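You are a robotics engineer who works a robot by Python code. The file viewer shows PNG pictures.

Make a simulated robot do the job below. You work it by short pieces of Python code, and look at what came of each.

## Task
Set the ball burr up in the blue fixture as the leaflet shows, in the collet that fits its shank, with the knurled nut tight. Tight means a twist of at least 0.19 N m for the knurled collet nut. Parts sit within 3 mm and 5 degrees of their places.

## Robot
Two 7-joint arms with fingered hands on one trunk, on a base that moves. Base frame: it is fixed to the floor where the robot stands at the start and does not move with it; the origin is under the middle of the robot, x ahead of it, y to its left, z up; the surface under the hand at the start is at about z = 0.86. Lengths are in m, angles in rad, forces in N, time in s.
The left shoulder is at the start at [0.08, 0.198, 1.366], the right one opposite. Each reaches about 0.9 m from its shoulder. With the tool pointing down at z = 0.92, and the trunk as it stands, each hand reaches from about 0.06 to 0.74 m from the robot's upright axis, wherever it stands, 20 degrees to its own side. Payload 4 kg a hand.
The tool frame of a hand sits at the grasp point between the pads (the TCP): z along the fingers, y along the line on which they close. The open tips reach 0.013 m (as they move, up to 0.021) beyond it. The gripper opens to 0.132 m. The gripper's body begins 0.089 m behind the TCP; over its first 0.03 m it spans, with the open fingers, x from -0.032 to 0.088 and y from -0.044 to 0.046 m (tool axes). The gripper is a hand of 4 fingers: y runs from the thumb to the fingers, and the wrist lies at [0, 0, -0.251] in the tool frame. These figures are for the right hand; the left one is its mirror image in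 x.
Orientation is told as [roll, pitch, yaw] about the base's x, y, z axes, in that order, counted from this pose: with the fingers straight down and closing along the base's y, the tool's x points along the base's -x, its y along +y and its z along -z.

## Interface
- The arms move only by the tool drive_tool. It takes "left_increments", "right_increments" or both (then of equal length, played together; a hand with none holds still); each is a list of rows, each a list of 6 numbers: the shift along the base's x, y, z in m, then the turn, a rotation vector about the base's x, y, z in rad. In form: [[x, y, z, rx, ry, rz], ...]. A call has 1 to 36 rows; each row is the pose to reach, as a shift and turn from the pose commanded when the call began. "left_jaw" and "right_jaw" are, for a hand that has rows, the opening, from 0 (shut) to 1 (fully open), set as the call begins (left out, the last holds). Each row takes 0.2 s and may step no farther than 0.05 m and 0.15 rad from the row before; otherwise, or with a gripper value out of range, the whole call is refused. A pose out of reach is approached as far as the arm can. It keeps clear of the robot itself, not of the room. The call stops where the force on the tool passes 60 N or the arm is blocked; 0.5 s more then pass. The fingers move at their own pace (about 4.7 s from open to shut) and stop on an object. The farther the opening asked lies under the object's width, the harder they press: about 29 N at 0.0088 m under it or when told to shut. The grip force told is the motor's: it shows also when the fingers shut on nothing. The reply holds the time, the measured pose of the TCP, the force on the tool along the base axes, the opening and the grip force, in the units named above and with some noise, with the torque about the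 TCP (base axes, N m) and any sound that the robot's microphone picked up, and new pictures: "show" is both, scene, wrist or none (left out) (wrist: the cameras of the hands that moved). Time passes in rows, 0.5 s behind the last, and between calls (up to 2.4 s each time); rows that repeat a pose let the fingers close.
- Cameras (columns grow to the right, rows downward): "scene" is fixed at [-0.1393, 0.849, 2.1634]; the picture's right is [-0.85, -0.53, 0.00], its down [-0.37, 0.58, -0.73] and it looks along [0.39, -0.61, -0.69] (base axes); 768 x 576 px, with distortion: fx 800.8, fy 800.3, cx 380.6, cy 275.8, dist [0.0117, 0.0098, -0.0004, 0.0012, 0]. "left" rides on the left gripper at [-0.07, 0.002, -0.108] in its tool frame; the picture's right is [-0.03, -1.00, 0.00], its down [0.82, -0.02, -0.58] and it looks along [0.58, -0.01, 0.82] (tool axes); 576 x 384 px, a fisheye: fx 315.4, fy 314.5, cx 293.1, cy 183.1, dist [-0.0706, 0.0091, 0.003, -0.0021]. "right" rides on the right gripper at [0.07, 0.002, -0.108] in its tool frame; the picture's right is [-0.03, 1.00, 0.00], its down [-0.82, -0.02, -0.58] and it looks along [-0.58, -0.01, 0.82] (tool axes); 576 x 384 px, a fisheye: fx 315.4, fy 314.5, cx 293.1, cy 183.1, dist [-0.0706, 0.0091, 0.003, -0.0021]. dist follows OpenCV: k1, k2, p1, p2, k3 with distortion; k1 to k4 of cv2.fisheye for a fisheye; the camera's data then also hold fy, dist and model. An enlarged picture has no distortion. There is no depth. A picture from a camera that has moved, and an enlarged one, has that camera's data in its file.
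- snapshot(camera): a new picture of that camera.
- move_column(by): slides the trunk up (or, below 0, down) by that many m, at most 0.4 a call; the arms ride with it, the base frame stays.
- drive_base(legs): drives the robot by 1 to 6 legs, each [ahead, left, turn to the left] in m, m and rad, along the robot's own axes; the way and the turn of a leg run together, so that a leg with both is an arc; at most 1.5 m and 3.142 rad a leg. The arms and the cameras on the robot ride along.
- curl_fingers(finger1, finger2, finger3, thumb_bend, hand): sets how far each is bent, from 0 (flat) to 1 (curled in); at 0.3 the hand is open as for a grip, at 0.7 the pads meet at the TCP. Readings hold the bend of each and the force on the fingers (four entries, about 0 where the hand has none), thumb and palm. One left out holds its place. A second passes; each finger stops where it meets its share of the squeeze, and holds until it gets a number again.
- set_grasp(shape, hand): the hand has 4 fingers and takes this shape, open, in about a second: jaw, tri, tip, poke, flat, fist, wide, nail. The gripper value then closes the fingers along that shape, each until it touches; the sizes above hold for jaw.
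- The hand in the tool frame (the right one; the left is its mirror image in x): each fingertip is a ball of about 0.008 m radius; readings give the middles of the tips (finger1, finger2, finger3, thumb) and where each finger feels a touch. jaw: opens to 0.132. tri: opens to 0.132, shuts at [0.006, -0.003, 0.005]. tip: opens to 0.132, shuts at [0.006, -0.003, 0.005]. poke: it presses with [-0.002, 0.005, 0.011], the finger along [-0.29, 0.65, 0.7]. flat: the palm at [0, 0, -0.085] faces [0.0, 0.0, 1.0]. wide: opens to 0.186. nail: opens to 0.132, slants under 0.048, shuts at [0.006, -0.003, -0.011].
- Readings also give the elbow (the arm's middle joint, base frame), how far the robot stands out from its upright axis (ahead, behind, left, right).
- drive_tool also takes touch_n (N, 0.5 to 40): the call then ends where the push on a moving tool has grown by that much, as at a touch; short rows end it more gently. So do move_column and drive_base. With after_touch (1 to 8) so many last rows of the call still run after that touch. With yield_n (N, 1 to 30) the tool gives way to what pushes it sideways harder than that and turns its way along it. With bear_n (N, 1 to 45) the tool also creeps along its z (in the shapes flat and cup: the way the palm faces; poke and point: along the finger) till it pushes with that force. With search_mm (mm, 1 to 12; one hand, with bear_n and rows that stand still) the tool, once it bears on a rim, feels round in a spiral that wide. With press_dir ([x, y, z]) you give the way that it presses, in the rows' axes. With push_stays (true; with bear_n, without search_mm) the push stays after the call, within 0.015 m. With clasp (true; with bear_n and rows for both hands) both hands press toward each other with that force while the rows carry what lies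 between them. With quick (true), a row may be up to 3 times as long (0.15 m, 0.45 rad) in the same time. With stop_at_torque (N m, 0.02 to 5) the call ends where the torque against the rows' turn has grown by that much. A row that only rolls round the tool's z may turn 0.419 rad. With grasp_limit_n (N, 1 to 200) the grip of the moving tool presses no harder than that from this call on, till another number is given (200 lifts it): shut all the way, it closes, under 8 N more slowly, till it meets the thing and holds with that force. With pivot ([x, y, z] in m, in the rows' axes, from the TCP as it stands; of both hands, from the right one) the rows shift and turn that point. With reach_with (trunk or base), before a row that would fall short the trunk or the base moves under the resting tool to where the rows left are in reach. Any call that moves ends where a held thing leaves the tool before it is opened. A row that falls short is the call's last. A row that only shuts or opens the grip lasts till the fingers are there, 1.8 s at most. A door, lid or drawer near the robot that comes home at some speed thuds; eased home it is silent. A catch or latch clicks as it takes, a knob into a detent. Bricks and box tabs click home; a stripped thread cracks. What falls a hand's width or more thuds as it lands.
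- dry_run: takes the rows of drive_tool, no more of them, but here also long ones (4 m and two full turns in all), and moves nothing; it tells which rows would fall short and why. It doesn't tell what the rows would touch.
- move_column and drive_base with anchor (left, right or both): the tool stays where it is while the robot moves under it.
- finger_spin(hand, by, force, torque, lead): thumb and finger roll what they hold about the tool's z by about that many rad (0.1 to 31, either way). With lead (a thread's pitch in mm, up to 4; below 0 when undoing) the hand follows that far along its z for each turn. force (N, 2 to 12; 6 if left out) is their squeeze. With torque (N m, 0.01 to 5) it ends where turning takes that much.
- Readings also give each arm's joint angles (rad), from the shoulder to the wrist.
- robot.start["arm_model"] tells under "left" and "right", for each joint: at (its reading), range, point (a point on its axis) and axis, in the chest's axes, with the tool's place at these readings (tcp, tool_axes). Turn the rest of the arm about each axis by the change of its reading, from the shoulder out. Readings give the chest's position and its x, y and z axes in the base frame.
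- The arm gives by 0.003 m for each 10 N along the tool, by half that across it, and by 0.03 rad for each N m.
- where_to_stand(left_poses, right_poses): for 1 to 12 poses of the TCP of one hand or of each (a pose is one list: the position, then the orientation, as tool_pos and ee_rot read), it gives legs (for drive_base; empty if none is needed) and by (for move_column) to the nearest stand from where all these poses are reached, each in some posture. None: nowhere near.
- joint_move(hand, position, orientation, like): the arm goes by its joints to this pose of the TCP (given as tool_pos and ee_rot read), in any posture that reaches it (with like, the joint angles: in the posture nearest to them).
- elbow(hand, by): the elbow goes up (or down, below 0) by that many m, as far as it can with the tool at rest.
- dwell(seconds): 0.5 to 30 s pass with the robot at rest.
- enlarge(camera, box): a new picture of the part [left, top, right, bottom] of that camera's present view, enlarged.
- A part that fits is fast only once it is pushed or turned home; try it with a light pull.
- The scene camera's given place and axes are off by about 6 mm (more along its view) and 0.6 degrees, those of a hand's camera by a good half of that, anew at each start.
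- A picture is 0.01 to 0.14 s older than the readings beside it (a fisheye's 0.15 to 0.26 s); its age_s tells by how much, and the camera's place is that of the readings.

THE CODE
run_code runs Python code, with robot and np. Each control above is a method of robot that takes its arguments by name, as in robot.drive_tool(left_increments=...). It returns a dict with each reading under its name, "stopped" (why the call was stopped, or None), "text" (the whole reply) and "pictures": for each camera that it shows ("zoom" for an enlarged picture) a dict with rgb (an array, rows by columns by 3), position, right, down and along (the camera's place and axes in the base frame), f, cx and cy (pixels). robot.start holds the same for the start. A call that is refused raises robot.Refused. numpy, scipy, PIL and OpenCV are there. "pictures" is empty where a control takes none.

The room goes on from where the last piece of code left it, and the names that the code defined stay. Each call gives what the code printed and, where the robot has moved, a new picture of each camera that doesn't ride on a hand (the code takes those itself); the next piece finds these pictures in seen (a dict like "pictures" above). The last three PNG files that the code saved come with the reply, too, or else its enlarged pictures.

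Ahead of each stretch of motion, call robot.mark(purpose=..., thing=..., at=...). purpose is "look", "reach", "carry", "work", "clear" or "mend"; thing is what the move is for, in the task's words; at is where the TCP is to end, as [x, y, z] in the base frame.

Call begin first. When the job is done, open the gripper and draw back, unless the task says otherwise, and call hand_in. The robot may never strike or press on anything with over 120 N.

Request:
begin()

```text
The code runs in /workdir/runs/start0.
time: 0.0
left_tool_pos: [0.3758, 0.0966, 0.987]
left_ee_rot: [-0.001, 0.002, 0.0]
left_force: [-0.6, 0.1, -0.1]
left_ft_torque: [0.04, -0.01, 0.0]
left_width: 0.1321
left_finger_force: 0.0
left_shape: jaw
left_bend: [0.3, 0.3, 0.3, 0.3]
left_finger forces: [0.0, 0.0, 0.1, 0.1, 0.0, 0.0]
left_fingertips: [[-0.0182, 0.0746, 0.004], [0.0175, 0.0733, 0.0052], [0.0182, -0.0738, 0.0047], [-0.0172, -0.0741, 0.0049]]
left_joint angles: [-0.328, -0.747, 1.449, 1.321, 1.969, 2.726, -2.416]
left_elbow: [0.1014, 0.1907, 1.1364]
right_tool_pos: [0.3935, -0.2388, 0.9878]
right_ee_rot: [-0.001, 0.001, -0.001]
right_force: [0.4, 0.1, 0.1]
right_ft_torque: [-0.01, -0.04, -0.05]
right_width: 0.1319
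right_finger_force: 0.0
right_shape: jaw
right_bend: [0.3, 0.3, 0.3, 0.3]
right_finger forces: [0.0, 0.1, 0.1, 0.0, 0.0, 0.0]
right_fingertips: [[0.018, 0.0739, 0.0051], [-0.018, 0.0741, 0.0051], [-0.018, -0.0735, 0.0055], [0.0178, -0.0737, 0.0049]]
right_joint angles: [0.129, -0.679, 1.353, 1.386, 1.847, 2.861, 0.147]
right_elbow: [0.1073, -0.2037, 1.129]
trunk travel left (down, up): [-0.776, 0.064]
robot x, y, heading: [0.0012, -0.003, -0.008]
stands out: [0.471, 0.275, 0.304, 0.321]
chest position: [0.0023, -0.0, 1.3657]
chest axes: [[1.0, 0.0, -0.0011], [0.0, 1.0, 0.0002], [0.0011, -0.0002, 1.0]]
at 0 s; pictures: scene
```

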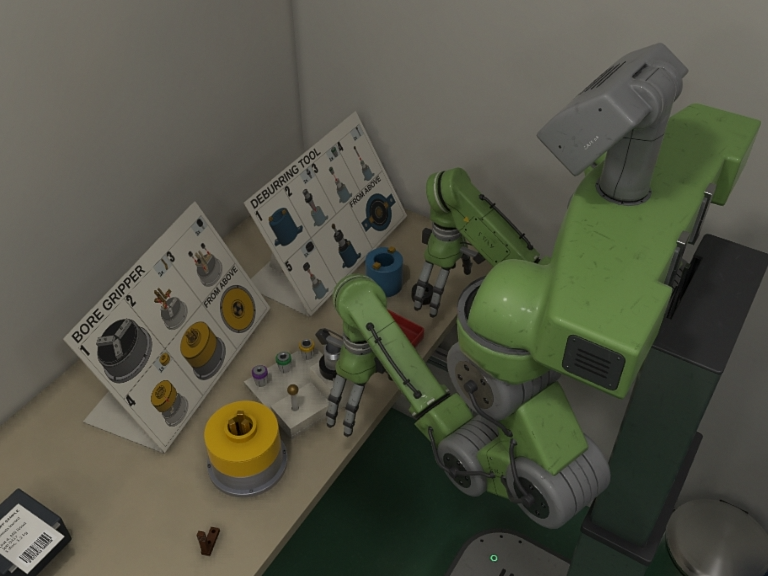

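```python
from PIL import Image
import cv2
def save(p,name):
    Image.fromarray(p['rgb']).save(name)
r=robot.enlarge(camera='scene',box=[235,105,425,320]); save(r['pictures']['zoom'],'a.png'); print(r['text'])
print(r['pictures']['zoom'].keys())
r=robot.snapshot(camera='left'); L0=r['pictures']['left']; save(L0,'l.png')
r=robot.snapshot(camera='right'); R0=r['pictures']['right']; save(R0,'r.png')
print({k:v for k,v in R0.items() if k!='rgb'})
print(robot.start.keys())
print(robot.start['arm_model'])
```

```text
2.68 times; it has an f, cx and cy of its own
dict_keys(['position', 'right', 'down', 'along', 'f', 'cx', 'cy', 'age_s', 'rgb'])
{'position': array([ 0.323 , -0.2367,  1.0945]), 'right': array([2.530e-02, 9.997e-01, 3.000e-04]), 'down': array([ 0.8159, -0.0208,  0.5778]), 'along': array([ 0.5776, -0.0143, -0.8162]), 'f': 315.4, 'cx': 293.1, 'cy': 183.1, 'fy': 314.5, 'dist': array([-0.0706,  0.0091,  0.003 , -0.0021]), 'model': 'fisheye', 'age_s': 0.183}
dict_keys(['stopped', 'text', 'time', 'left_tool_pos', 'left_ee_rot', 'left_force', 'left_ft_torque', 'left_width', 'left_finger_force', 'left_shape', 'left_bend', 'left_finger forces', 'left_fingertips', 'left_joint angles', 'left_elbow', 'right_tool_pos', 'right_ee_rot', 'right_force', 'right_ft_torque', 'right_width', 'right_finger_force', 'right_shape', 'right_bend', 'right_finger forces', 'right_fingertips', 'right_joint angles', 'right_elbow', 'trunk travel left (down, up)', 'robot x, y, heading', 'stands out', 'chest position', 'chest axes', 'pictures', 'arm_model'])
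{'left': {'at': [-0.32847, -0.747, 1.44793, 1.32121, 1.96925, 2.72655, -2.41484], 'range': [[-1.8675, 1.8675], [-1.15192, 2.16421], [-0.45379, 1.65806], [0.03491, 2.56563], [-2.86234, 2.86234], [-2.86234, 2.86234], [-3.00197, 3.00197]], 'point': [[0.0784, 0.1979, 0.1002], [0.0785, 0.1979, 0.0002], [-0.0294, 0.2346, -0.1232], [0.0993, 0.1908, -0.2281], [0.1973, 0.1574, -0.2179], [0.374, 0.0972, -0.1272], [0.374, 0.0972, -0.1972]], 'axis': [[-0.0011, 0.0002, 1.0], [-0.3226, -0.9465, -0.0001], [-0.3226, -0.9465, -0.0001], [-0.3226, -0.9465, -0.0001], [-0.8513, 0.2902, -0.4371], [-0.6477, 0.5755, 0.4993], [-0.0012, 0.0003, 1.0]], 'slides': [False, False, False, False, False, False, False], 'tcp': [0.3743, 0.0971, -0.3785], 'tool_axes': [[-1.0, 0.0, -0.0012], [0.0, 1.0, -0.0003], [0.0012, -0.0003, -1.0]]}, 'right': {'at': [0.13003, -0.67806, 1.35315, 1.38527, 1.84708, 2.8599, 0.14626], 'range': [[-1.8675, 1.8675], [-1.15192, 2.16421], [-0.45379, 1.65806], [0.03491, 2.56563], [-2.86234, 2.86234], [-2.86234, 2.86234], [-3.00197, 3.00197]], 'point': [[0.0784, -0.1972, 0.1003], [0.0785, -0.1972, 0.0003], [-0.0258, -0.1836, -0.1306], [0.1062, -0.2009, -0.2391], [0.2085, -0.2142, -0.2248], [0.3899, -0.2379, -0.1271], [0.39, -0.238, -0.1971]], 'axis': [[0.0011, -0.0002, -1.0], [-0.1296, -0.9916, 0.0001], [-0.1296, -0.9916, 0.0001], [-0.1296, -0.9916, 0.0001], [0.8746, -0.1143, 0.4712], [0.8573, 0.126, -0.4992], [0.0012, -0.0002, -1.0]], 'slides': [False, False, False, False, False, False, False], 'tcp': [0.3902, -0.238, -0.3784], 'tool_axes': [[-1.0, 0.0, -0.0012], [0.0, 1.0, -0.0002], [0.0012, -0.0002, -1.0]]}}
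at 0 s; pictures: a.png, l.png, r.png
```

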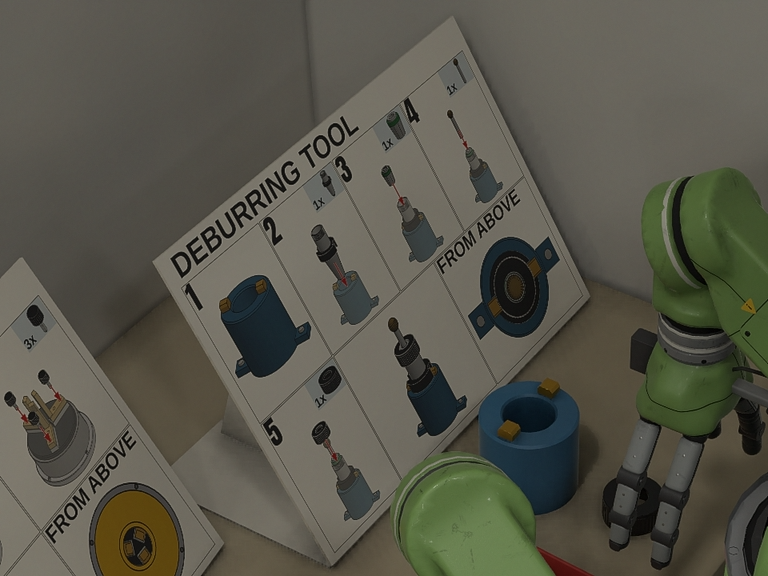

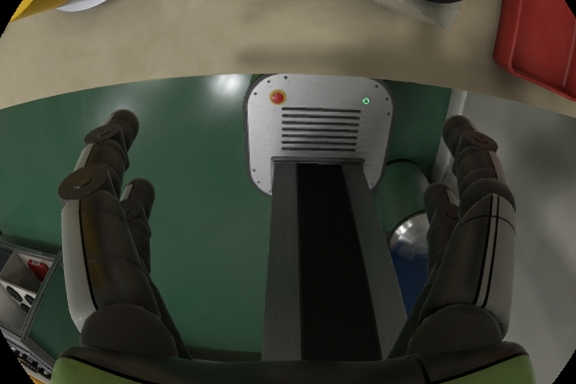

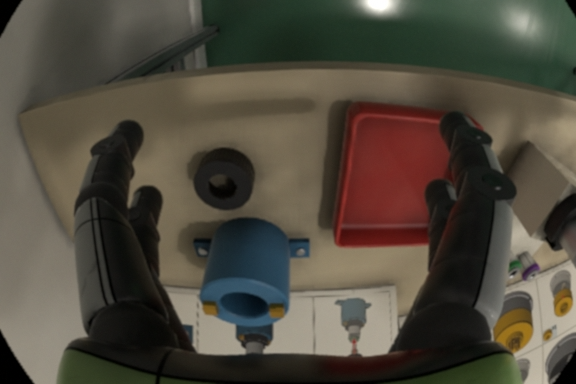

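```python
def zoom(cam,box,name=None,gain=1.0):
    r=robot.enlarge(camera=cam,box=box); p=r['pictures']['zoom']
    if name:
        im=np.clip(p['rgb'].astype(float)*gain,0,255).astype(np.uint8)
        Image.fromarray(im).save(name)
    return p
z1=zoom('scene',[285,120,405,230],'a.png',1.6)
z2=zoom('scene',[280,180,410,310],'b.png',1.6)
z3=zoom('scene',[235,320,375,440],'c.png',1.6)
```

```text
at 0 s; pictures: a.png, b.png, c.png
```

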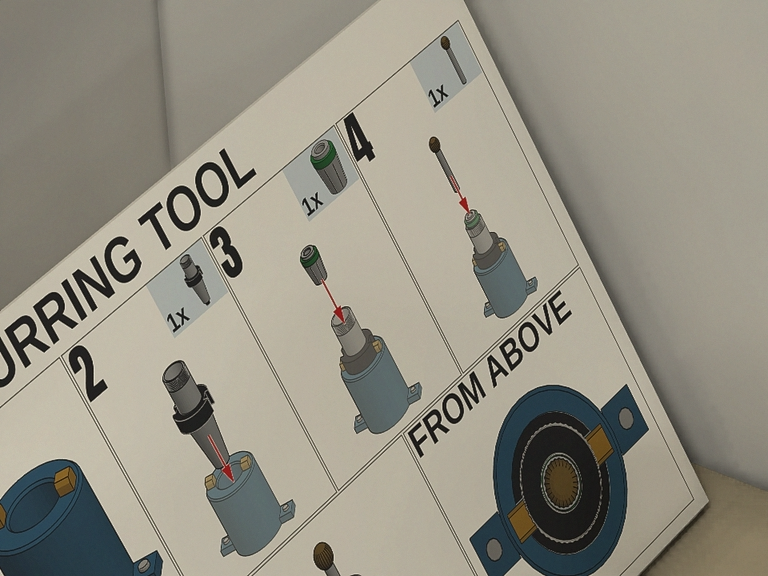

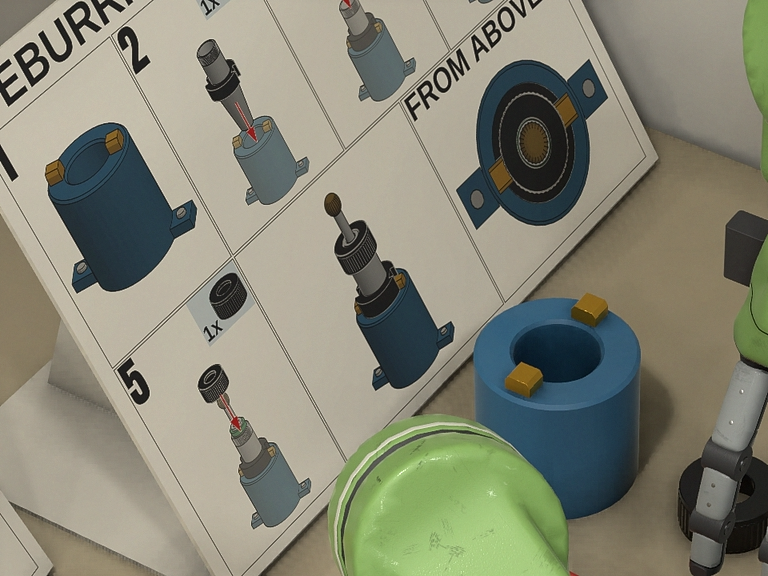

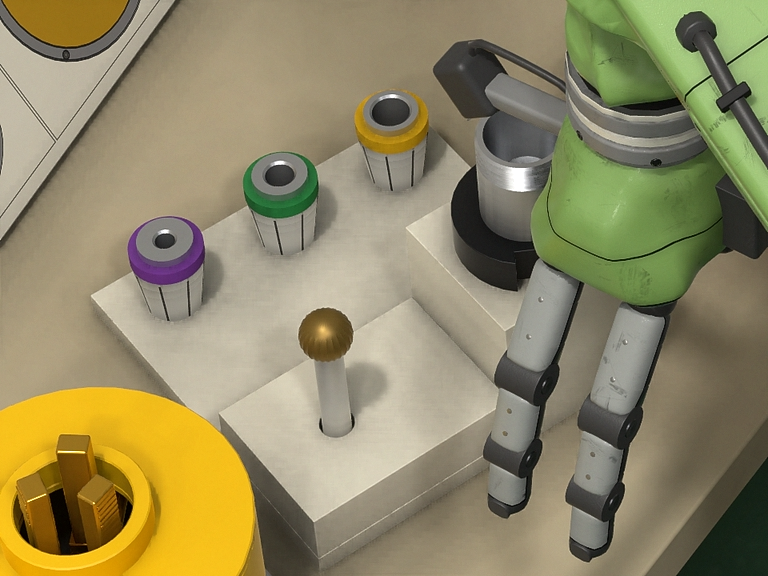

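```python
zc=zoom('scene',[245,330,325,390],'a.png',1.6)
zb=zoom('scene',[265,370,335,440],'b.png',1.6)
zh=zoom('scene',[300,330,370,400],'c.png',1.9)
for z in (zc,zb,zh): print({k:v for k,v in z.items() if k!='rgb'})
S0=robot.start['pictures']['scene']; print({k:v for k,v in S0.items() if k!='rgb'})
```

```text
{'position': array([-0.1393,  0.849 ,  2.1634]), 'right': array([-0.847 , -0.5315,  0.    ]), 'down': array([-0.3656,  0.5827, -0.7258]), 'along': array([ 0.3858, -0.6148, -0.6879]), 'f': 7680.4, 'cx': 1300.9, 'cy': -520.1, 'age_s': 0.064}
{'position': array([-0.1393,  0.849 ,  2.1634]), 'right': array([-0.847 , -0.5315,  0.    ]), 'down': array([-0.3656,  0.5827, -0.7258]), 'along': array([ 0.3858, -0.6148, -0.6879]), 'f': 6584.2, 'cx': 1046.8, 'cy': -774.8, 'age_s': 0.064}
{'position': array([-0.1393,  0.849 ,  2.1634]), 'right': array([-0.847 , -0.5315,  0.    ]), 'down': array([-0.3656,  0.5827, -0.7258]), 'along': array([ 0.3858, -0.6148, -0.6879]), 'f': 6584.2, 'cx': 759.1, 'cy': -445.9, 'age_s': 0.064}
{'position': array([-0.1393,  0.849 ,  2.1634]), 'right': array([-0.847 , -0.5315,  0.    ]), 'down': array([-0.3656,  0.5827, -0.7258]), 'along': array([ 0.3858, -0.6148, -0.6879]), 'f': 800.8, 'cx': 380.6, 'cy': 275.8, 'fy': 800.3, 'dist': array([ 0.0117,  0.0098, -0.0004,  0.0012,  0.    ]), 'model': 'radial', 'age_s': 0.064}
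at 0 s; pictures: a.png, b.png, c.png
```

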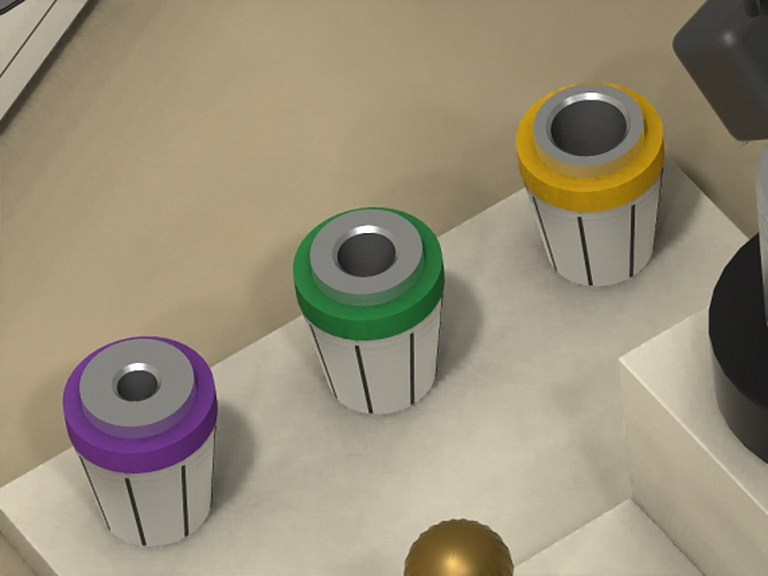

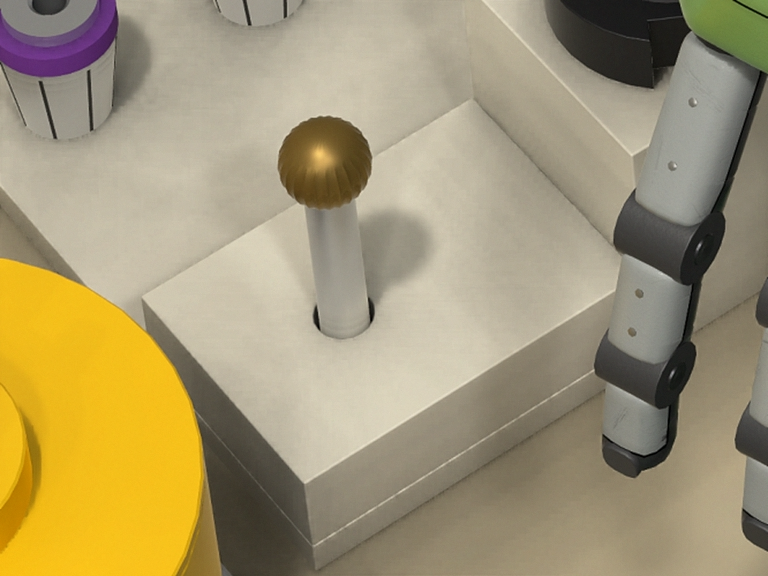

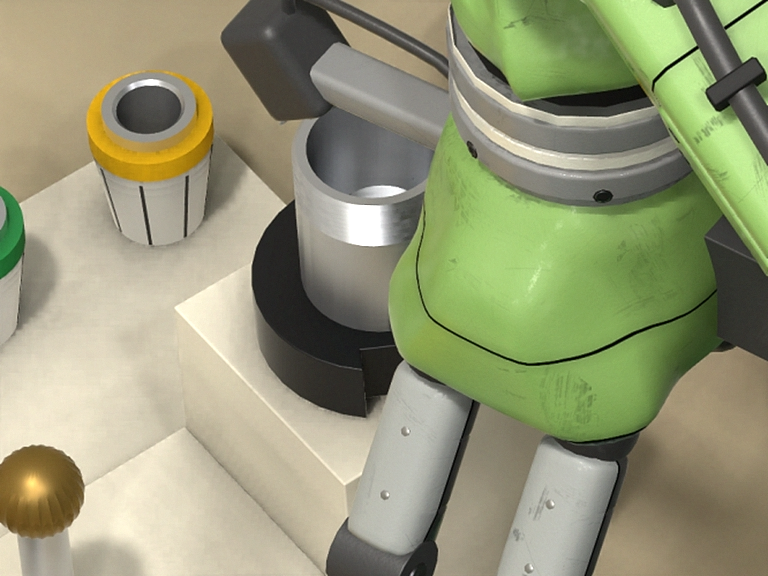

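```python
def ray(p,u,v):
    fx=p['f']; fy=p.get('fy',fx)
    if 'dist' in p and p.get('model')=='fisheye':
        K=np.array([[fx,0,p['cx']],[0,fy,p['cy']],[0,0,1.]])
        x=(u-p['cx'])/fx; y=(v-p['cy'])/fy; td=np.hypot(x,y); k=p['dist']; t=td
        for i in range(30):
            f=t*(1+k[0]*t**2+k[1]*t**4+k[2]*t**6+k[3]*t**8)-td
            df=1+3*k[0]*t**2+5*k[1]*t**4+7*k[2]*t**6+9*k[3]*t**8
            t-=f/df
        s=np.sin(t)/max(td,1e-9); c=np.array([x*s,y*s,np.cos(t)])
    elif 'dist' in p:
        K=np.array([[fx,0,p['cx']],[0,fy,p['cy']],[0,0,1.]])
        x,y=cv2.undistortPoints(np.array([[[u,v]]],float),K,np.array(p['dist']))[0,0]; c=np.array([x,y,1])
    else:
        c=np.array([(u-p['cx'])/fx,(v-p['cy'])/fy,1])
    d=c[0]*np.array(p['right'])+c[1]*np.array(p['down'])+c[2]*np.array(p['along'])
    return np.array(p['position']),d/np.linalg.norm(d)
def atz(p,u,v,z):
    o,d=ray(p,u,v); return o+d*(z-o[2])/d[2]
def proj(p,X):
    X=np.atleast_2d(X)-np.array(p['position'])
    c=np.stack([X@np.array(p['right']),X@np.array(p['down']),X@np.array(p['along'])],1)
    fx=p['f']; fy=p.get('fy',fx)
    if p.get('model')=='fisheye':
        r=np.hypot(c[:,0],c[:,1]); t=np.arctan2(r,c[:,2]); k=p['dist']
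        td=t*(1+k[0]*t**2+k[1]*t**4+k[2]*t**6+k[3]*t**8); s=td/np.maximum(r,1e-9)
        return np.stack([p['cx']+fx*c[:,0]*s,p['cy']+fy*c[:,1]*s],1)
    x=c[:,0]/c[:,2]; y=c[:,1]/c[:,2]
    if 'dist' in p:
        k1,k2,p1,p2,k3=p['dist']; r2=x*x+y*y; rad=1+k1*r2+k2*r2**2+k3*r2**3
        x,y=x*rad+2*p1*x*y+p2*(r2+2*x*x), y*rad+p1*(r2+2*y*y)+2*p2*x*y
    return np.stack([p['cx']+fx*x,p['cy']+fy*y],1)
def tri(obs):
    A=np.zeros((3,3)); b=np.zeros(3); rs=[]
    for p,u,v in obs:
        o,d=ray(p,u,v); M=np.eye(3)-np.outer(d,d); A+=M; b+=M@o; rs.append((o,M))
    X=np.linalg.solve(A,b); return X,[round(float(np.linalg.norm(M@(X-o))),4) for o,M in rs]
np.set_printoptions(precision=4,suppress=True)
print('rack corner',atz(zb,316,570,0.86))
c=atz(zb,316,570,0.86)
for z in np.arange(0.86,0.98,0.01): print(round(z,2),proj(zb,[c[0],c[1],z]))
zf=zoom('scene',[355,235,445,315],'a.png',1.9)
zr=zoom('right',[160,130,340,340],'b.png',1.5)
zr2=zoom('right',[456,120,576,300],'c.png',1.5)
```

```text
rack corner [0.4922 0.1681 0.86  ]
0.86 [[315.9919 569.8852]]
0.87 [[312.7527 545.0538]]
0.88 [[309.4846 520.0012]]
0.89 [[306.1873 494.7246]]
0.9 [[302.8604 469.2209]]
0.91 [[299.5034 443.487 ]]
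0.92 [[296.1161 417.5199]]
0.93 [[292.6978 391.3162]]
0.94 [[289.2483 364.8728]]
0.95 [[285.7671 338.1864]]
0.96 [[282.2538 311.2536]]
0.97 [[278.7078 284.071 ]]
at 0 s; pictures: a.png, b.png, c.png
```

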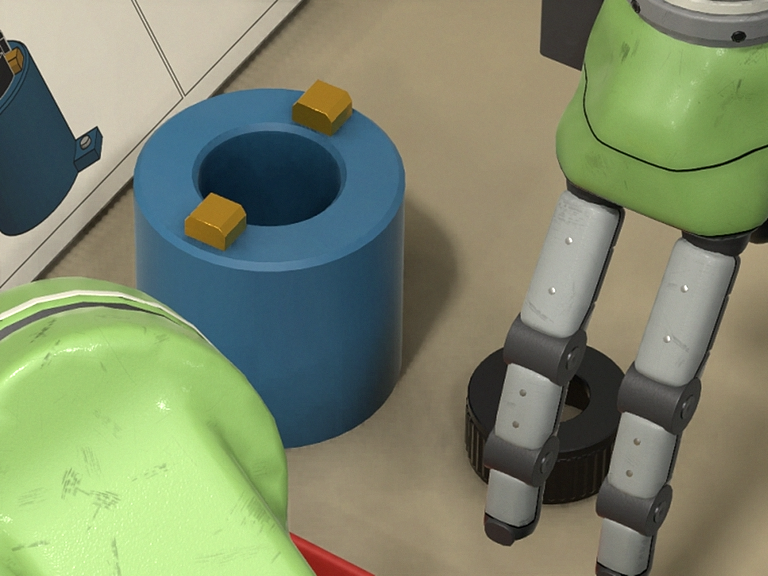

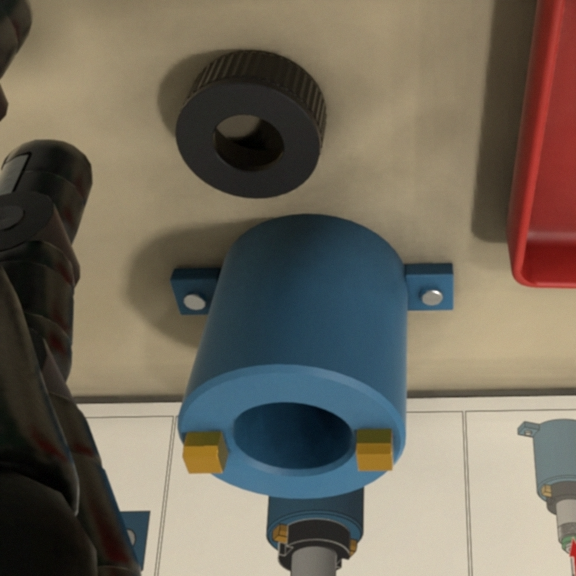

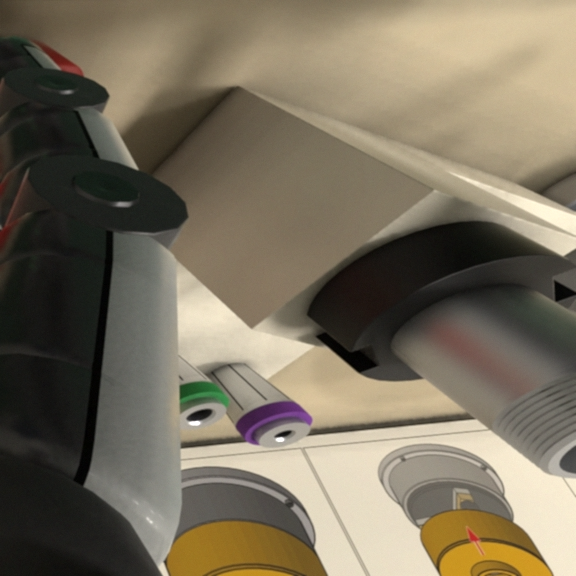

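```python
from scipy.spatial.transform import Rotation as Rot
R_ref=np.diag([-1.,1,-1])
def toolR(rpy): return Rot.from_euler('xyz',rpy).as_matrix()@R_ref
def tips(r,h):
    return np.array(r[h+'_tool_pos'])+np.array(r[h+'_fingertips'])@toolR(r[h+'_ee_rot']).T
st=robot.start
print(tips(st,'left')); print(tips(st,'right'))
print('zb',proj(zb,tips(st,'left')))
print('zf',proj(zf,tips(st,'right')))
print('R0',proj(R0,tips(st,'right')))
print('L0',proj(L0,tips(st,'left')))
print('fix',tri([(zf,270,174),(zr,293,434)]))
print('key+y',tri([(zf,217,208),(zr,375,459)]))
print('key-y',tri([(zf,323,96),(zr,203,461)]))
print('nut',tri([(zf,548,398),(zr,249,142)]))
print('purple',tri([(zc,137,381),(zr2,282,436)]))
print('green',tri([(zc,366,250),(zr2,202,415)]))
for z in (zr,zr2): print({k:v for k,v in z.items() if k!='rgb'})
za=zoom('scene',[305,380,385,445],'a.png',1.9)
zb2=zoom('scene',[400,245,490,325],'b.png',1.9)
zl=zoom('left',[300,0,576,100],'c.png',1.5)
```

```text
[[0.394  0.1712 0.9829]
 [0.3583 0.1699 0.9818]
 [0.3576 0.0228 0.9824]
 [0.393  0.0225 0.9821]]
[[ 0.3756 -0.1649  0.9826]
 [ 0.4116 -0.1647  0.9826]
 [ 0.4114 -0.3123  0.9824]
 [ 0.3756 -0.3125  0.983 ]]
zb [[ 627.085   450.1556]
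 [ 766.6719  521.3623]
 [1126.3183   70.2713]
 [ 996.9139    6.7579]]
zf [[606.6053 568.5102]
 [496.6858 520.6292]
 [743.7872 224.6493]
 [849.4453 265.9352]]
R0 [[459.6321 130.3136]
 [442.8862 195.4152]
 [146.6029 200.8503]
 [125.6043 138.4236]]
L0 [[127.8296 128.9862]
 [147.3221 191.9944]
 [439.5508 199.6005]
 [459.3318 137.6931]]
fix (array([ 0.5649, -0.2884,  0.9438]), [0.0026, 0.0026])
key+y (array([ 0.5651, -0.2578,  0.9535]), [0.0023, 0.0023])
key-y (array([ 0.5648, -0.3191,  0.9536]), [0.0026, 0.0026])
nut (array([ 0.467 , -0.2966,  0.8934]), [0.0003, 0.0003])
purple (array([0.6236, 0.0947, 0.9115]), [0.0002, 0.0002])
green (array([0.6035, 0.041 , 0.9122]), [0.001, 0.001])
{'position': array([ 0.323 , -0.2367,  1.0945]), 'right': array([0.0253, 0.9997, 0.0003]), 'down': array([ 0.8159, -0.0208,  0.5778]), 'along': array([ 0.5776, -0.0143, -0.8162]), 'f': 725.5, 'cx': 414.0, 'cy': 133.7, 'age_s': 0.183}
{'position': array([ 0.323 , -0.2367,  1.0945]), 'right': array([0.0253, 0.9997, 0.0003]), 'down': array([ 0.8159, -0.0208,  0.5778]), 'along': array([ 0.5776, -0.0143, -0.8162]), 'f': 585.8, 'cx': -341.7, 'cy': 192.2, 'age_s': 0.183}
at 0 s; pictures: a.png, b.png, c.png
```

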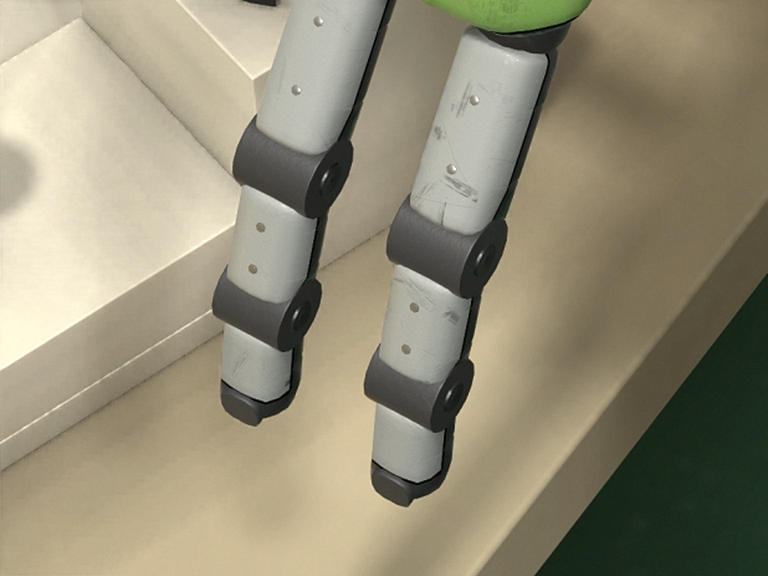

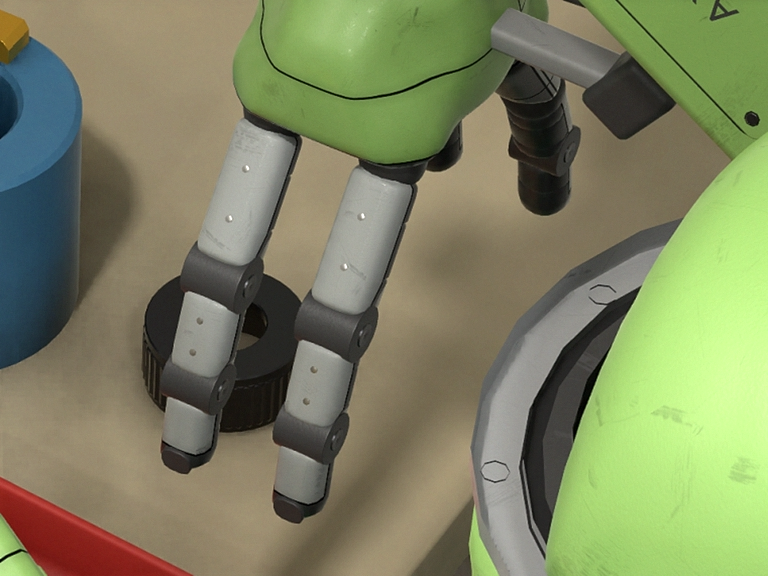

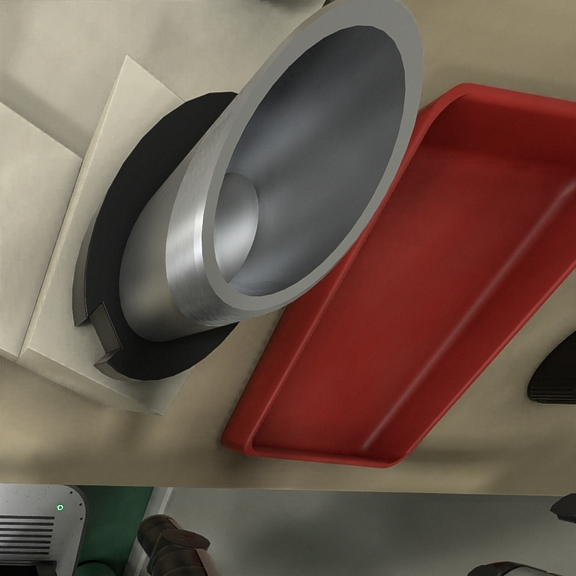

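```python
print({k:v for k,v in zl.items() if k!='rgb'})
zl2=zoom('left',[380,0,480,40],'a.png',1.7)
print({k:v for k,v in zl2.items() if k!='rgb'})
zr3=zoom('right',[516,170,576,280],'b.png',1.7)
print({k:v for k,v in zr3.items() if k!='rgb'})
zr4=zoom('right',[190,140,260,215],'c.png',2.2)
```

```text
{'position': array([0.4466, 0.0991, 1.0963]), 'right': array([ 0.0243, -0.9997, -0.0009]), 'down': array([-0.816 , -0.0203,  0.5777]), 'along': array([-0.5776, -0.0133, -0.8162]), 'f': 271.4, 'cx': -6.3, 'cy': 581.9, 'age_s': 0.192}
{'position': array([0.4466, 0.0991, 1.0963]), 'right': array([ 0.0243, -0.9997, -0.0009]), 'down': array([-0.816 , -0.0203,  0.5777]), 'along': array([-0.5776, -0.0133, -0.8162]), 'f': 1071.7, 'cx': -334.9, 'cy': 1011.5, 'age_s': 0.192}
{'position': array([ 0.323 , -0.2367,  1.0945]), 'right': array([0.0253, 0.9997, 0.0003]), 'down': array([ 0.8159, -0.0208,  0.5778]), 'along': array([ 0.5776, -0.0143, -0.8162]), 'f': 946.6, 'cx': -852.0, 'cy': 73.2, 'age_s': 0.183}
at 0 s; pictures: a.png, b.png, c.png
```

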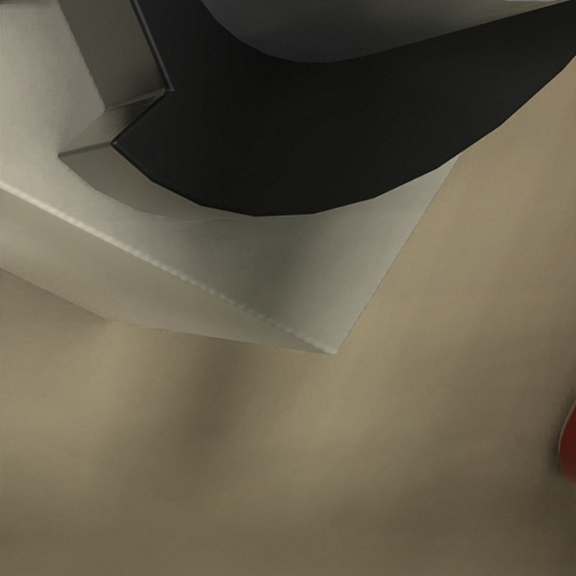

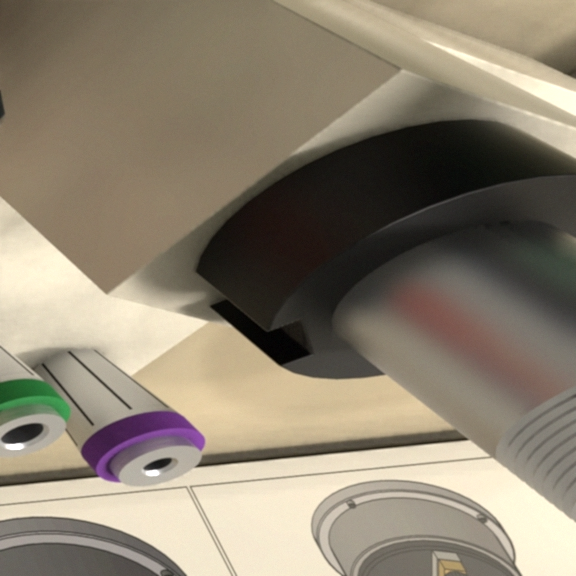

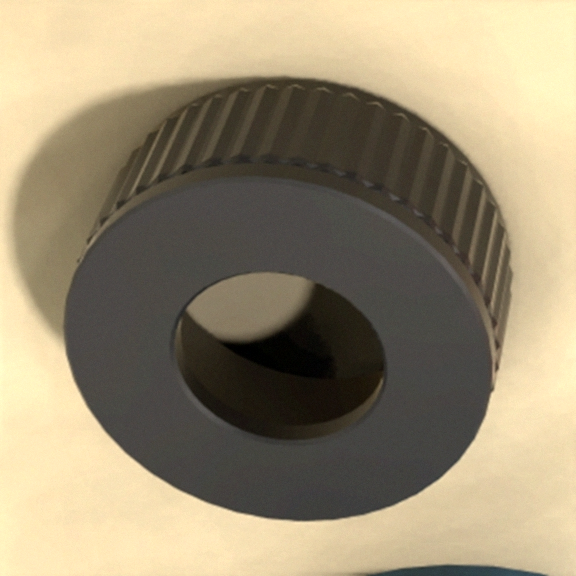

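```python
print('A',tri([(zh,175,308),(zl,127,55)]))
print('B',tri([(zh,346,484),(zl,20,359)]))
print('C',tri([(zl2,335,353),(zr3,400,70)]))
print('Cb',tri([(zl2,105,320),(zr2,238,87)]))
s1=tri([(zh,361,349),(zl,89,318)]);print('s1',s1)
s2=tri([(zl2,114,143),(zr2,553,282)]);print('s2',s2)
zz=s2[0][2]
print(atz(zr3,270,330,zz),atz(zr3,281,365,zz),atz(zl,89,318,zz),atz(zl2,114,143,zz))
def fitcirc(P):
    P=np.array(P)[:,:2]; A=np.c_[2*P,np.ones(len(P))]; b=(P**2).sum(1); s=np.linalg.lstsq(A,b,rcond=None)[0]
    r=np.sqrt(s[2]+s[0]**2+s[1]**2); return s[:2],r,np.std(np.linalg.norm(P-s[:2],axis=1)-r)
inner_l=[(366,26),(406,75),(385,175),(310,268),(250,296),(214,240),(245,130),(300,55)]
inner_s=[(307,150),(320,182),(370,198),(410,191),(318,121)]
for z in np.arange(0.97,1.01,0.005):
    print(round(z,3),fitcirc([atz(zl,u,v,z) for u,v in inner_l]),fitcirc([atz(zh,u,v,z) for u,v in inner_s]))
print(robot.dry_run(left_increments=[[-0.07,0.2,0.03,0,0,0]])['text'][:600])
```

```text
A (array([0.5168, 0.0664, 0.9594]), [0.0015, 0.0015])
B (array([0.4549, 0.0873, 0.9549]), [0.0026, 0.0026])
C (array([0.4389, 0.0141, 0.9377]), [0.0007, 0.0007])
Cb (array([0.4395, 0.0161, 0.8572]), [0.0012, 0.0012])
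s1 (array([0.4637, 0.0675, 0.9774]), [0.0029, 0.0029])
s2 (array([0.4605, 0.0519, 0.9554]), [0.0039, 0.0039])
[0.4979 0.0091 0.9554] [0.5104 0.0197 0.9554] [0.4695 0.0639 0.9554] [0.4569 0.0535 0.9554]
0.97 (array([0.496 , 0.0146]), np.float64(0.021911162603549746), np.float64(0.0004440991202510801)) (array([0.4981, 0.0074]), np.float64(0.016353824062749673), np.float64(0.00023317809929737066))
0.975 (array([0.494 , 0.0179]), np.float64(0.021043737322302067), np.float64(0.00042651799910098273)) (array([0.4954, 0.011 ]), np.float64(0.016285306281361423), np.float64(0.00023220115066611814))
0.98 (array([0.4921, 0.0213]), np.float64(0.020176312041113385), np.float64(0.0004089368779508981)) (array([0.4927, 0.0145]), np.float64(0.016216788499969905), np.float64(0.00023122420203492265))
0.985 (array([0.4901, 0.0246]), np.float64(0.01930888675989747), np.float64(0.00039135575680079133)) (array([0.4901, 0.018 ]), np.float64(0.0161482707185711), np.float64(0.0002302472534037621))
0.99 (array([0.4882, 0.028 ]), np.float64(0.018441461478669322), np.float64(0.000373774635650774)) (array([0.4874, 0.0215]), np.float64(0.016079752937186793), np.float64(0.00022927030477257418))
0.995 (array([0.4862, 0.0313]), np.float64(0.01757403619745461), np.float64(0.0003561935145006794)) (array([0.4847, 0.0251]), np.float64(0.016011235155791115), np.float64(0.00022829335614130058))
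1.0 (array([0.4843, 0.0347]), np.float64(0.016706610916244376), np.float64(0.0003386123933505916)) (array([0.4821, 0.0286]), np.float64(0.01594271737439785), np.float64(0.0002273164075101033))
1.005 (array([0.4823, 0.038 ]), np.float64(0.015839185635024466), np.float64(0.00032103127220052525)) (array([0.4794, 0.0321]), np.float64(0.015874199593008106), np.float64(0.00022633945887890353))
1.01 (array([0.4803, 0.0414]), np.float64(0.01497176035380148), np.float64(0.0003034501510504486)) (array([0.4767, 0.0356]), np.float64(0.01580568181160427), np.float64(0.00022536251024768078))
left hand would fall short: row 1 (row 1: the arm would meet the robot's body; short by 0.08 m and 0.0 rad; no clear posture reaches the last pose from here; it does with the base 0.0 m ahead and 0.1 to the left; it does with the tool turned by [0.524, 0.0, 0.0] rad about the base axes; with reach_with the robot looks for a place from which the rows are in reach)
left fingertips at the last pose, as now bent (base frame): [[0.323, 0.371, 1.012], [0.287, 0.371, 1.012], [0.287, 0.223, 1.012], [0.323, 0.223, 1.012]]
at 0 s; pictures: scene
```

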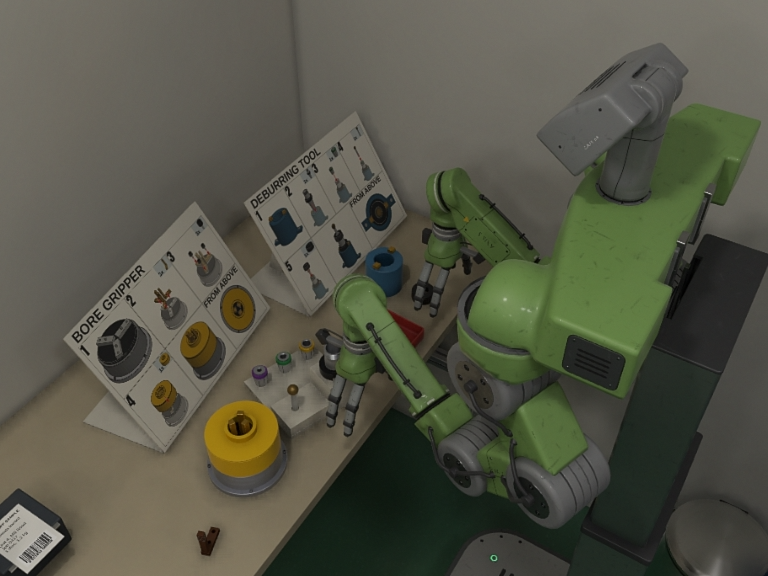

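```python
Lp=np.array(st['left_tool_pos']); Rp=np.array(st['right_tool_pos'])
for tgt in ([0.36,0.33,1.0],[0.33,0.40,0.99],[0.30,0.42,0.987],[0.37,0.30,0.987]):
    d=np.array(tgt)-Lp
    print(tgt,robot.dry_run(left_increments=[list(d*f)+[0,0,0] for f in (0.25,0.5,0.75,1)])['text'][:300].split('\n')[0])
for tgt,yaw in (([0.481,0.036,1.08],0.4),([0.481,0.036,0.98],0.4),([0.565,-0.288,1.08],-0.35),([0.565,-0.288,1.13],0),([0.565,-0.288,1.16],0),([0.603,0.041,0.91],0.3),([0.515,0.13,0.95],0.5),([0.515,0.13,1.06],0.5),([0.467,-0.297,0.875],0),([0.467,-0.297,1.05],0),([0.44,-0.1,1.05],0.2)):
    d=np.array(tgt)-Rp
    print(tgt,robot.dry_run(right_increments=[list(d)+[0,0,yaw]])['text'][:400].split('\n')[0])
print('yellow top',[atz(S0,241,425,z) for z in (0.94,0.96,0.98)], atz(S0,247,463,0.86))
print('leaflet',atz(S0,310,316,0.86),atz(S0,407,215,0.86),atz(S0,165,452,0.86),atz(S0,270,308,0.86))
print('burr hole',atz(zb,344,314,0.895))
```

```text
[0.36, 0.33, 1.0] left hand would fall short: row 3, 4 (row 3: the arm would meet the robot's body; short by 0.042 m and 0.0 rad; the last pose is in reach with the trunk moved by 0.05 m; with reach_with the robot looks for a place from which the rows are in reach)
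[0.33, 0.4, 0.99] left hand would fall short: row 2, 3, 4 (row 2: the arm would meet the robot's body; short by 0.023 m and 0.0 rad; another posture of the arm reaches the last pose; with reach_with the robot looks for a place from which the rows are in reach)
[0.3, 0.42, 0.987] left hand would fall short: row 2, 3, 4 (row 2: the arm would meet the robot's body; short by 0.034 m and 0.0 rad; another posture of the arm reaches the last pose; with reach_with the robot looks for a place from which the rows are in reach)
[0.37, 0.3, 0.987] left hand would fall short: row 3, 4 (row 3: the arm would meet the robot's body; short by 0.017 m and 0.0 rad; another posture of the arm reaches the last pose; with reach_with the robot looks for a place from which the rows are in reach)
[0.481, 0.036, 1.08] every row is in reach
[0.481, 0.036, 0.98] every row is in reach
[0.565, -0.288, 1.08] every row is in reach
[0.565, -0.288, 1.13] every row is in reach
[0.565, -0.288, 1.16] right hand would fall short: row 1 (row 1: joint 3, 6 at its end (1 is at the shoulder); short by 0.162 m and 0.0 rad; another posture of the arm reaches the last pose; with reach_with the robot looks for a place from which the rows are in reach)
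[0.603, 0.041, 0.91] every row is in reach
[0.515, 0.13, 0.95] right hand would fall short: row 1 (row 1: the arm would meet the other arm; short by 0.034 m and 0.035 rad; the last pose is in reach with the trunk moved by -0.15 m; with reach_with the robot looks for a place from which the rows are in reach)
[0.515, 0.13, 1.06] right hand would fall short: row 1 (row 1: the arm would meet the other arm; short by 0.064 m and 0.087 rad; the last pose is in reach with the trunk moved by -0.05 m; with reach_with the robot looks for a place from which the rows are in reach)
[0.467, -0.297, 0.875] every row is in reach
[0.467, -0.297, 1.05] every row is in reach
[0.44, -0.1, 1.05] right hand would fall short: row 1 (row 1: joint 3, 6 at its end (1 is at the shoulder); short by 0.01 m and 0.017 rad; the last pose is in reach with the trunk moved by 0.05 m; with reach_with the robot looks for a place from which the rows are in reach)
yellow top [array([0.5523, 0.2345, 0.94  ]), array([0.541 , 0.2445, 0.96  ]), array([0.5296, 0.2546, 0.98  ])] [0.5319 0.2565 0.86  ]
leaflet [ 0.6562 -0.1202  0.86  ] [ 0.6551 -0.5446  0.86  ] [0.6808 0.3208 0.86  ] [ 0.7479 -0.0924  0.86  ]
burr hole [0.5134 0.1241 0.895 ]
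at 0 s; pictures: scene
```

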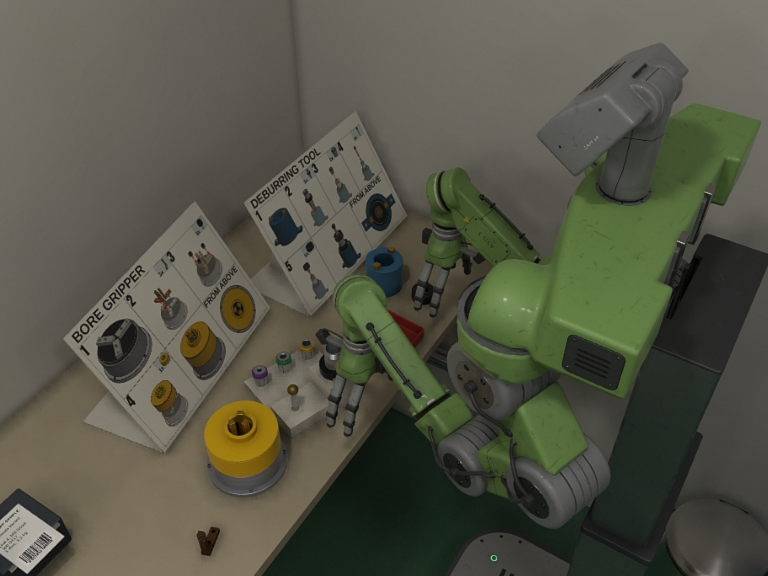

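```python
AM=st['arm_model']
def fk(h,q):
    m=AM[h]; p=np.array(m['tcp']); Rm=np.array(m['tool_axes']).T
    for i in range(6,-1,-1):
        a=np.array(m['axis'][i]); a/=np.linalg.norm(a); c=np.array(m['point'][i]); Ri=Rot.from_rotvec(a*(q[i]-m['at'][i])).as_matrix()
        p=c+Ri@(p-c); Rm=Ri@Rm
    return p,Rm
for tgt,yaw in (([0.42,0.50,0.987],0.5),([0.42,0.50,0.987],0.0),([0.40,0.55,0.96],0.8),([0.38,0.58,0.95],0.8),([0.44,0.52,0.987],0.6)):
    d=np.array(tgt)-Lp
    print(tgt,yaw,robot.dry_run(left_increments=[list(d*f)+[0,0,yaw*f] for f in np.linspace(0.1,1,10)])['text'][:300].split('\n')[0])
# right-hand paths, as they'd be with the trunk 0.06 higher
def dr(pts,h='right',base=None,dz=0):
    base=Rp if base is None else base
    rows=[list(np.array(p[:3])-base-[0,0,dz])+[0,0,p[3]] for p in pts]
    return robot.dry_run(**{h+'_increments':rows})['text'].split('\n')[0][:400]
print(dr([[0.44,-0.1,1.055,0.2],[0.481,0.036,1.05,0.4],[0.481,0.036,0.98,0.4],[0.481,0.036,1.08,0.4],[0.52,-0.12,1.08,0],[0.565,-0.288,1.08,-0.35],[0.565,-0.288,0.99,-0.35],[0.565,-0.288,1.05,-0.35],[0.603,0.041,0.98,0],[0.603,0.041,0.90,0],[0.565,-0.288,1.08,0]],dz=0.06))
print(dr([[0.467,-0.297,0.875,0],[0.467,-0.297,1.0,0],[0.5,-0.297,1.13,0],[0.565,-0.288,1.13,0],[0.54,-0.1,1.12,0]],dz=0.06))
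```

```text
[0.42, 0.5, 0.987] 0.5 left hand would fall short: row 4, 5, 6, 7, 8, 9, 10 (row 4: the arm would meet the robot's body; short by 0.024 m and 0.035 rad; another posture of the arm reaches the last pose; with reach_with the robot looks for a place from which the rows are in reach)
[0.42, 0.5, 0.987] 0.0 left hand would fall short: row 4, 8, 9, 10 (row 4: the arm would meet the robot's body; short by 0.024 m and 0.0 rad; another posture of the arm reaches the last pose; with reach_with the robot looks for a place from which the rows are in reach)
[0.4, 0.55, 0.96] 0.8 left hand would fall short: row 4, 5, 6, 7, 8, 9, 10 (row 4: the arm would meet the robot's body; short by 0.046 m and 0.087 rad; another posture of the arm reaches the last pose; with reach_with the robot looks for a place from which the rows are in reach)
[0.38, 0.58, 0.95] 0.8 left hand would fall short: row 3, 4, 5, 6, 7, 8, 9, 10 (row 3: the arm would meet the robot's body; short by 0.013 m and 0.017 rad; another posture of the arm reaches the last pose; with reach_with the robot looks for a place from which the rows are in reach)
[0.44, 0.52, 0.987] 0.6 every row is in reach
every row is in reach
every row is in reach
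at 0 s; pictures: scene
```

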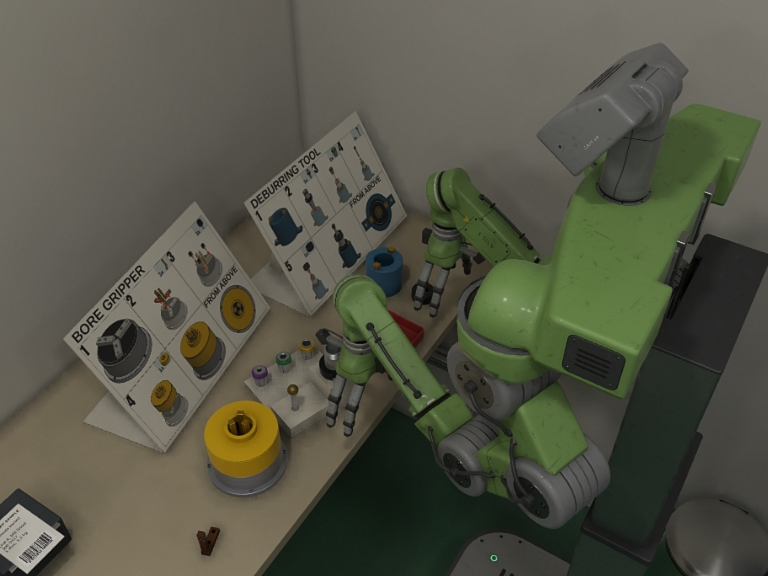

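```python
last=dict(st)
def show(r,h='right'):
    print('t',r['time'],'stopped:',r['stopped'],'| pos',r[h+'_tool_pos'],'rot',r[h+'_ee_rot'],'F',r[h+'_force'],'T',r[h+'_ft_torque'],'w',r[h+'_width'],'gf',r[h+'_finger_force'],'ff',r[h+'_finger forces'])
    extra=[l for l in r['text'].split('\n') if not l.startswith(('left_','right_','time','trunk','robot x','stands','chest'))]
    if extra: print('   ',extra)
def upd(r):
    global last
    if 'right_tool_pos' in r: last=r
    return r
def path_rows(h,wps,step=0.035,rstep=0.12,blend=0.02,ease=True):
    # wps: list of [x,y,z,yaw] (tool straight down) ; rounded corners, eased ends
    p0=np.array(last[h+'_tool_pos']); R0_=Rot.from_euler('xyz',last[h+'_ee_rot']); y0=last[h+'_ee_rot'][2]
    P=[np.r_[p0,y0]]+[np.array(w,float) for w in wps]
    pts=[P[0]]
    for i in range(1,len(P)-1):
        a,b,c=P[i-1],P[i],P[i+1]; la=np.linalg.norm((a-b)[:3]); lc=np.linalg.norm((c-b)[:3])
        bl=blend[i-1] if hasattr(blend,'__len__') else blend
        s=b+(a-b)*min(0.5,bl/max(la,1e-6)); e=b+(c-b)*min(0.5,bl/max(lc,1e-6))
        for t in np.linspace(0,1,12): pts.append((1-t)**2*s+2*t*(1-t)*b+t*t*e)
    pts.append(P[-1]); pts=np.array(pts); d=np.diff(pts,axis=0)
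    s=np.r_[0,np.cumsum(np.maximum(np.linalg.norm(d[:,:3],axis=1)/step,np.abs(d[:,3])/rstep)+1e-9)]
    n=max(2,int(np.ceil(s[-1]))+(2 if ease else 0))
    w=np.ones(n)
    if ease and n>=4: w[0]=w[-1]=0.35; w[1]=w[-2]=0.72
    u=np.cumsum(w)/w.sum()*s[-1]
    Q=np.stack([np.interp(u,s,pts[:,k]) for k in range(4)],1)
    return [[float(v) for v in q[:3]-p0]+[0.,0.,float(q[3]-y0)] for q in Q]
def go(wps,h='right',jaw=None,step=0.035,rstep=0.12,blend=0.02,ease=True,hold=0,**kw):
    rows=path_rows(h,wps,step,rstep,blend,ease); rows+= [rows[-1]]*hold
    a={h+'_increments':rows}
    if jaw is not None: a[h+'_jaw']=jaw
    r=upd(robot.drive_tool(**a,**kw)); show(r,h); return r
robot.mark(purpose='reach',thing='tool holder',at=[0.3935,-0.2388,1.043])
r=upd(robot.move_column(by=0.055)); show(r); show(r,'left')
rows=path_rows('left',[[0.46,0.53,1.04,0.6]],step=0.045)
t=robot.dry_run(left_increments=rows)['text'].split('\n')[0]; print(t)
if t.startswith('every'):
    robot.mark(purpose='clear',thing='left hand, away from the parts rack',at=[0.46,0.53,1.04])
    r=go([[0.46,0.53,1.04,0.6]],'left',step=0.045)
    print(r['text'])
zh2=zoom('scene',[300,330,370,400],'a.png',1.9)
zf2=zoom('scene',[355,235,445,315],'b.png',1.9)
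zr5=zoom('right',[170,100,330,300],'c.png',1.5); zr5['pose']=(last['right_tool_pos'],last['right_ee_rot'])
```

```text
t 1.3 stopped: None | pos [0.3925, -0.2382, 1.0407] rot [-0.001, 0.003, -0.001] F [1.3, 0.5, -0.1] T [0.0, 0.0, -0.01] w 0.1319 gf 0.1 ff [0.0, 0.0, 0.1, 0.0, 0.0, 0.0]
t 1.3 stopped: None | pos [0.3758, 0.0971, 1.0405] rot [-0.001, 0.004, 0.0] F [0.2, -0.6, 0.3] T [0.01, 0.01, 0.01] w 0.1321 gf 0.0 ff [0.1, 0.0, 0.0, 0.0, 0.0, 0.0]
every row is in reach
t 3.1 stopped: stopped in row 6 (right hand): the arm was blocked; the commanded pose is now the measured one | pos [0.4028, 0.2458, 1.0397] rot [-0.006, 0.002, 0.198] F [-0.3, 0.9, 0.0] T [0.01, -0.02, -0.03] w 0.1321 gf 0.2 ff [0.0, 0.0, 0.0, 0.0, 0.1, 0.1]
    ["left joints allow a turn about the tool's z of: [0.349, -5.76]", 'the left upper arm leant on something, up to 141 N', 'hardest press of base, trunk or arm so far: 135 N', 'stops so far: 1', 'stopped in row 6 (right hand): the arm was blocked; the commanded pose is now the measured one']
time: 3.1
left_tool_pos: [0.4028, 0.2458, 1.0397]
left_ee_rot: [-0.006, 0.002, 0.198]
left_force: [-0.3, 0.9, 0.0]
left_ft_torque: [0.01, -0.02, -0.03]
left_width: 0.1321
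left_finger_force: 0.2
left_shape: jaw
left_bend: [0.3, 0.3, 0.3, 0.3]
left_finger forces: [0.0, 0.0, 0.0, 0.0, 0.1, 0.1]
left_fingertips: [[-0.0182, 0.0746, 0.004], [0.0175, 0.0733, 0.0052], [0.0182, -0.0738, 0.0047], [-0.0172, -0.0741, 0.0049]]
left_joint angles: [0.152, -0.733, 1.522, 1.199, 2.054, 2.635, -2.615]
left_elbow: [0.1137, 0.2023, 1.2008]
right_tool_pos: [0.3918, -0.2382, 1.043]
right_ee_rot: [0.002, -0.001, 0.0]
right_force: [-0.5, -0.4, 0.6]
right_ft_torque: [-0.02, -0.03, 0.02]
right_width: 0.1319
right_finger_force: 0.0
right_shape: jaw
right_bend: [0.3, 0.3, 0.3, 0.3]
right_finger forces: [0.1, 0.0, 0.1, 0.1, 0.1, 0.0]
right_fingertips: [[0.018, 0.0739, 0.0051], [-0.018, 0.0741, 0.0051], [-0.018, -0.0735, 0.0055], [0.0178, -0.0737, 0.0049]]
right_joint angles: [0.133, -0.698, 1.388, 1.372, 1.861, 2.847, 0.157]
right_elbow: [0.1064, -0.199, 1.1838]
left joints allow a turn about the tool's z of: [0.349, -5.76]
the left upper arm leant on something, up to 141 N
trunk travel left (down, up): [-0.828, 0.012]
robot x, y, heading: [0.0012, -0.003, -0.008]
stands out: [0.498, 0.275, 0.332, 0.322]
chest position: [0.0008, -0.0012, 1.4183]
chest axes: [[1.0, 0.0, -0.0009], [0.0, 1.0, 0.0004], [0.0009, -0.0004, 1.0]]
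hardest press of base, trunk or arm so far: 135 N
stops so far: 1
stopped in row 6 (right hand): the arm was blocked; the commanded pose is now the measured one
at 3 s; hardest press of base, trunk or arm so far: 135 N; pictures: scene, a.png, b.png, c.png
```

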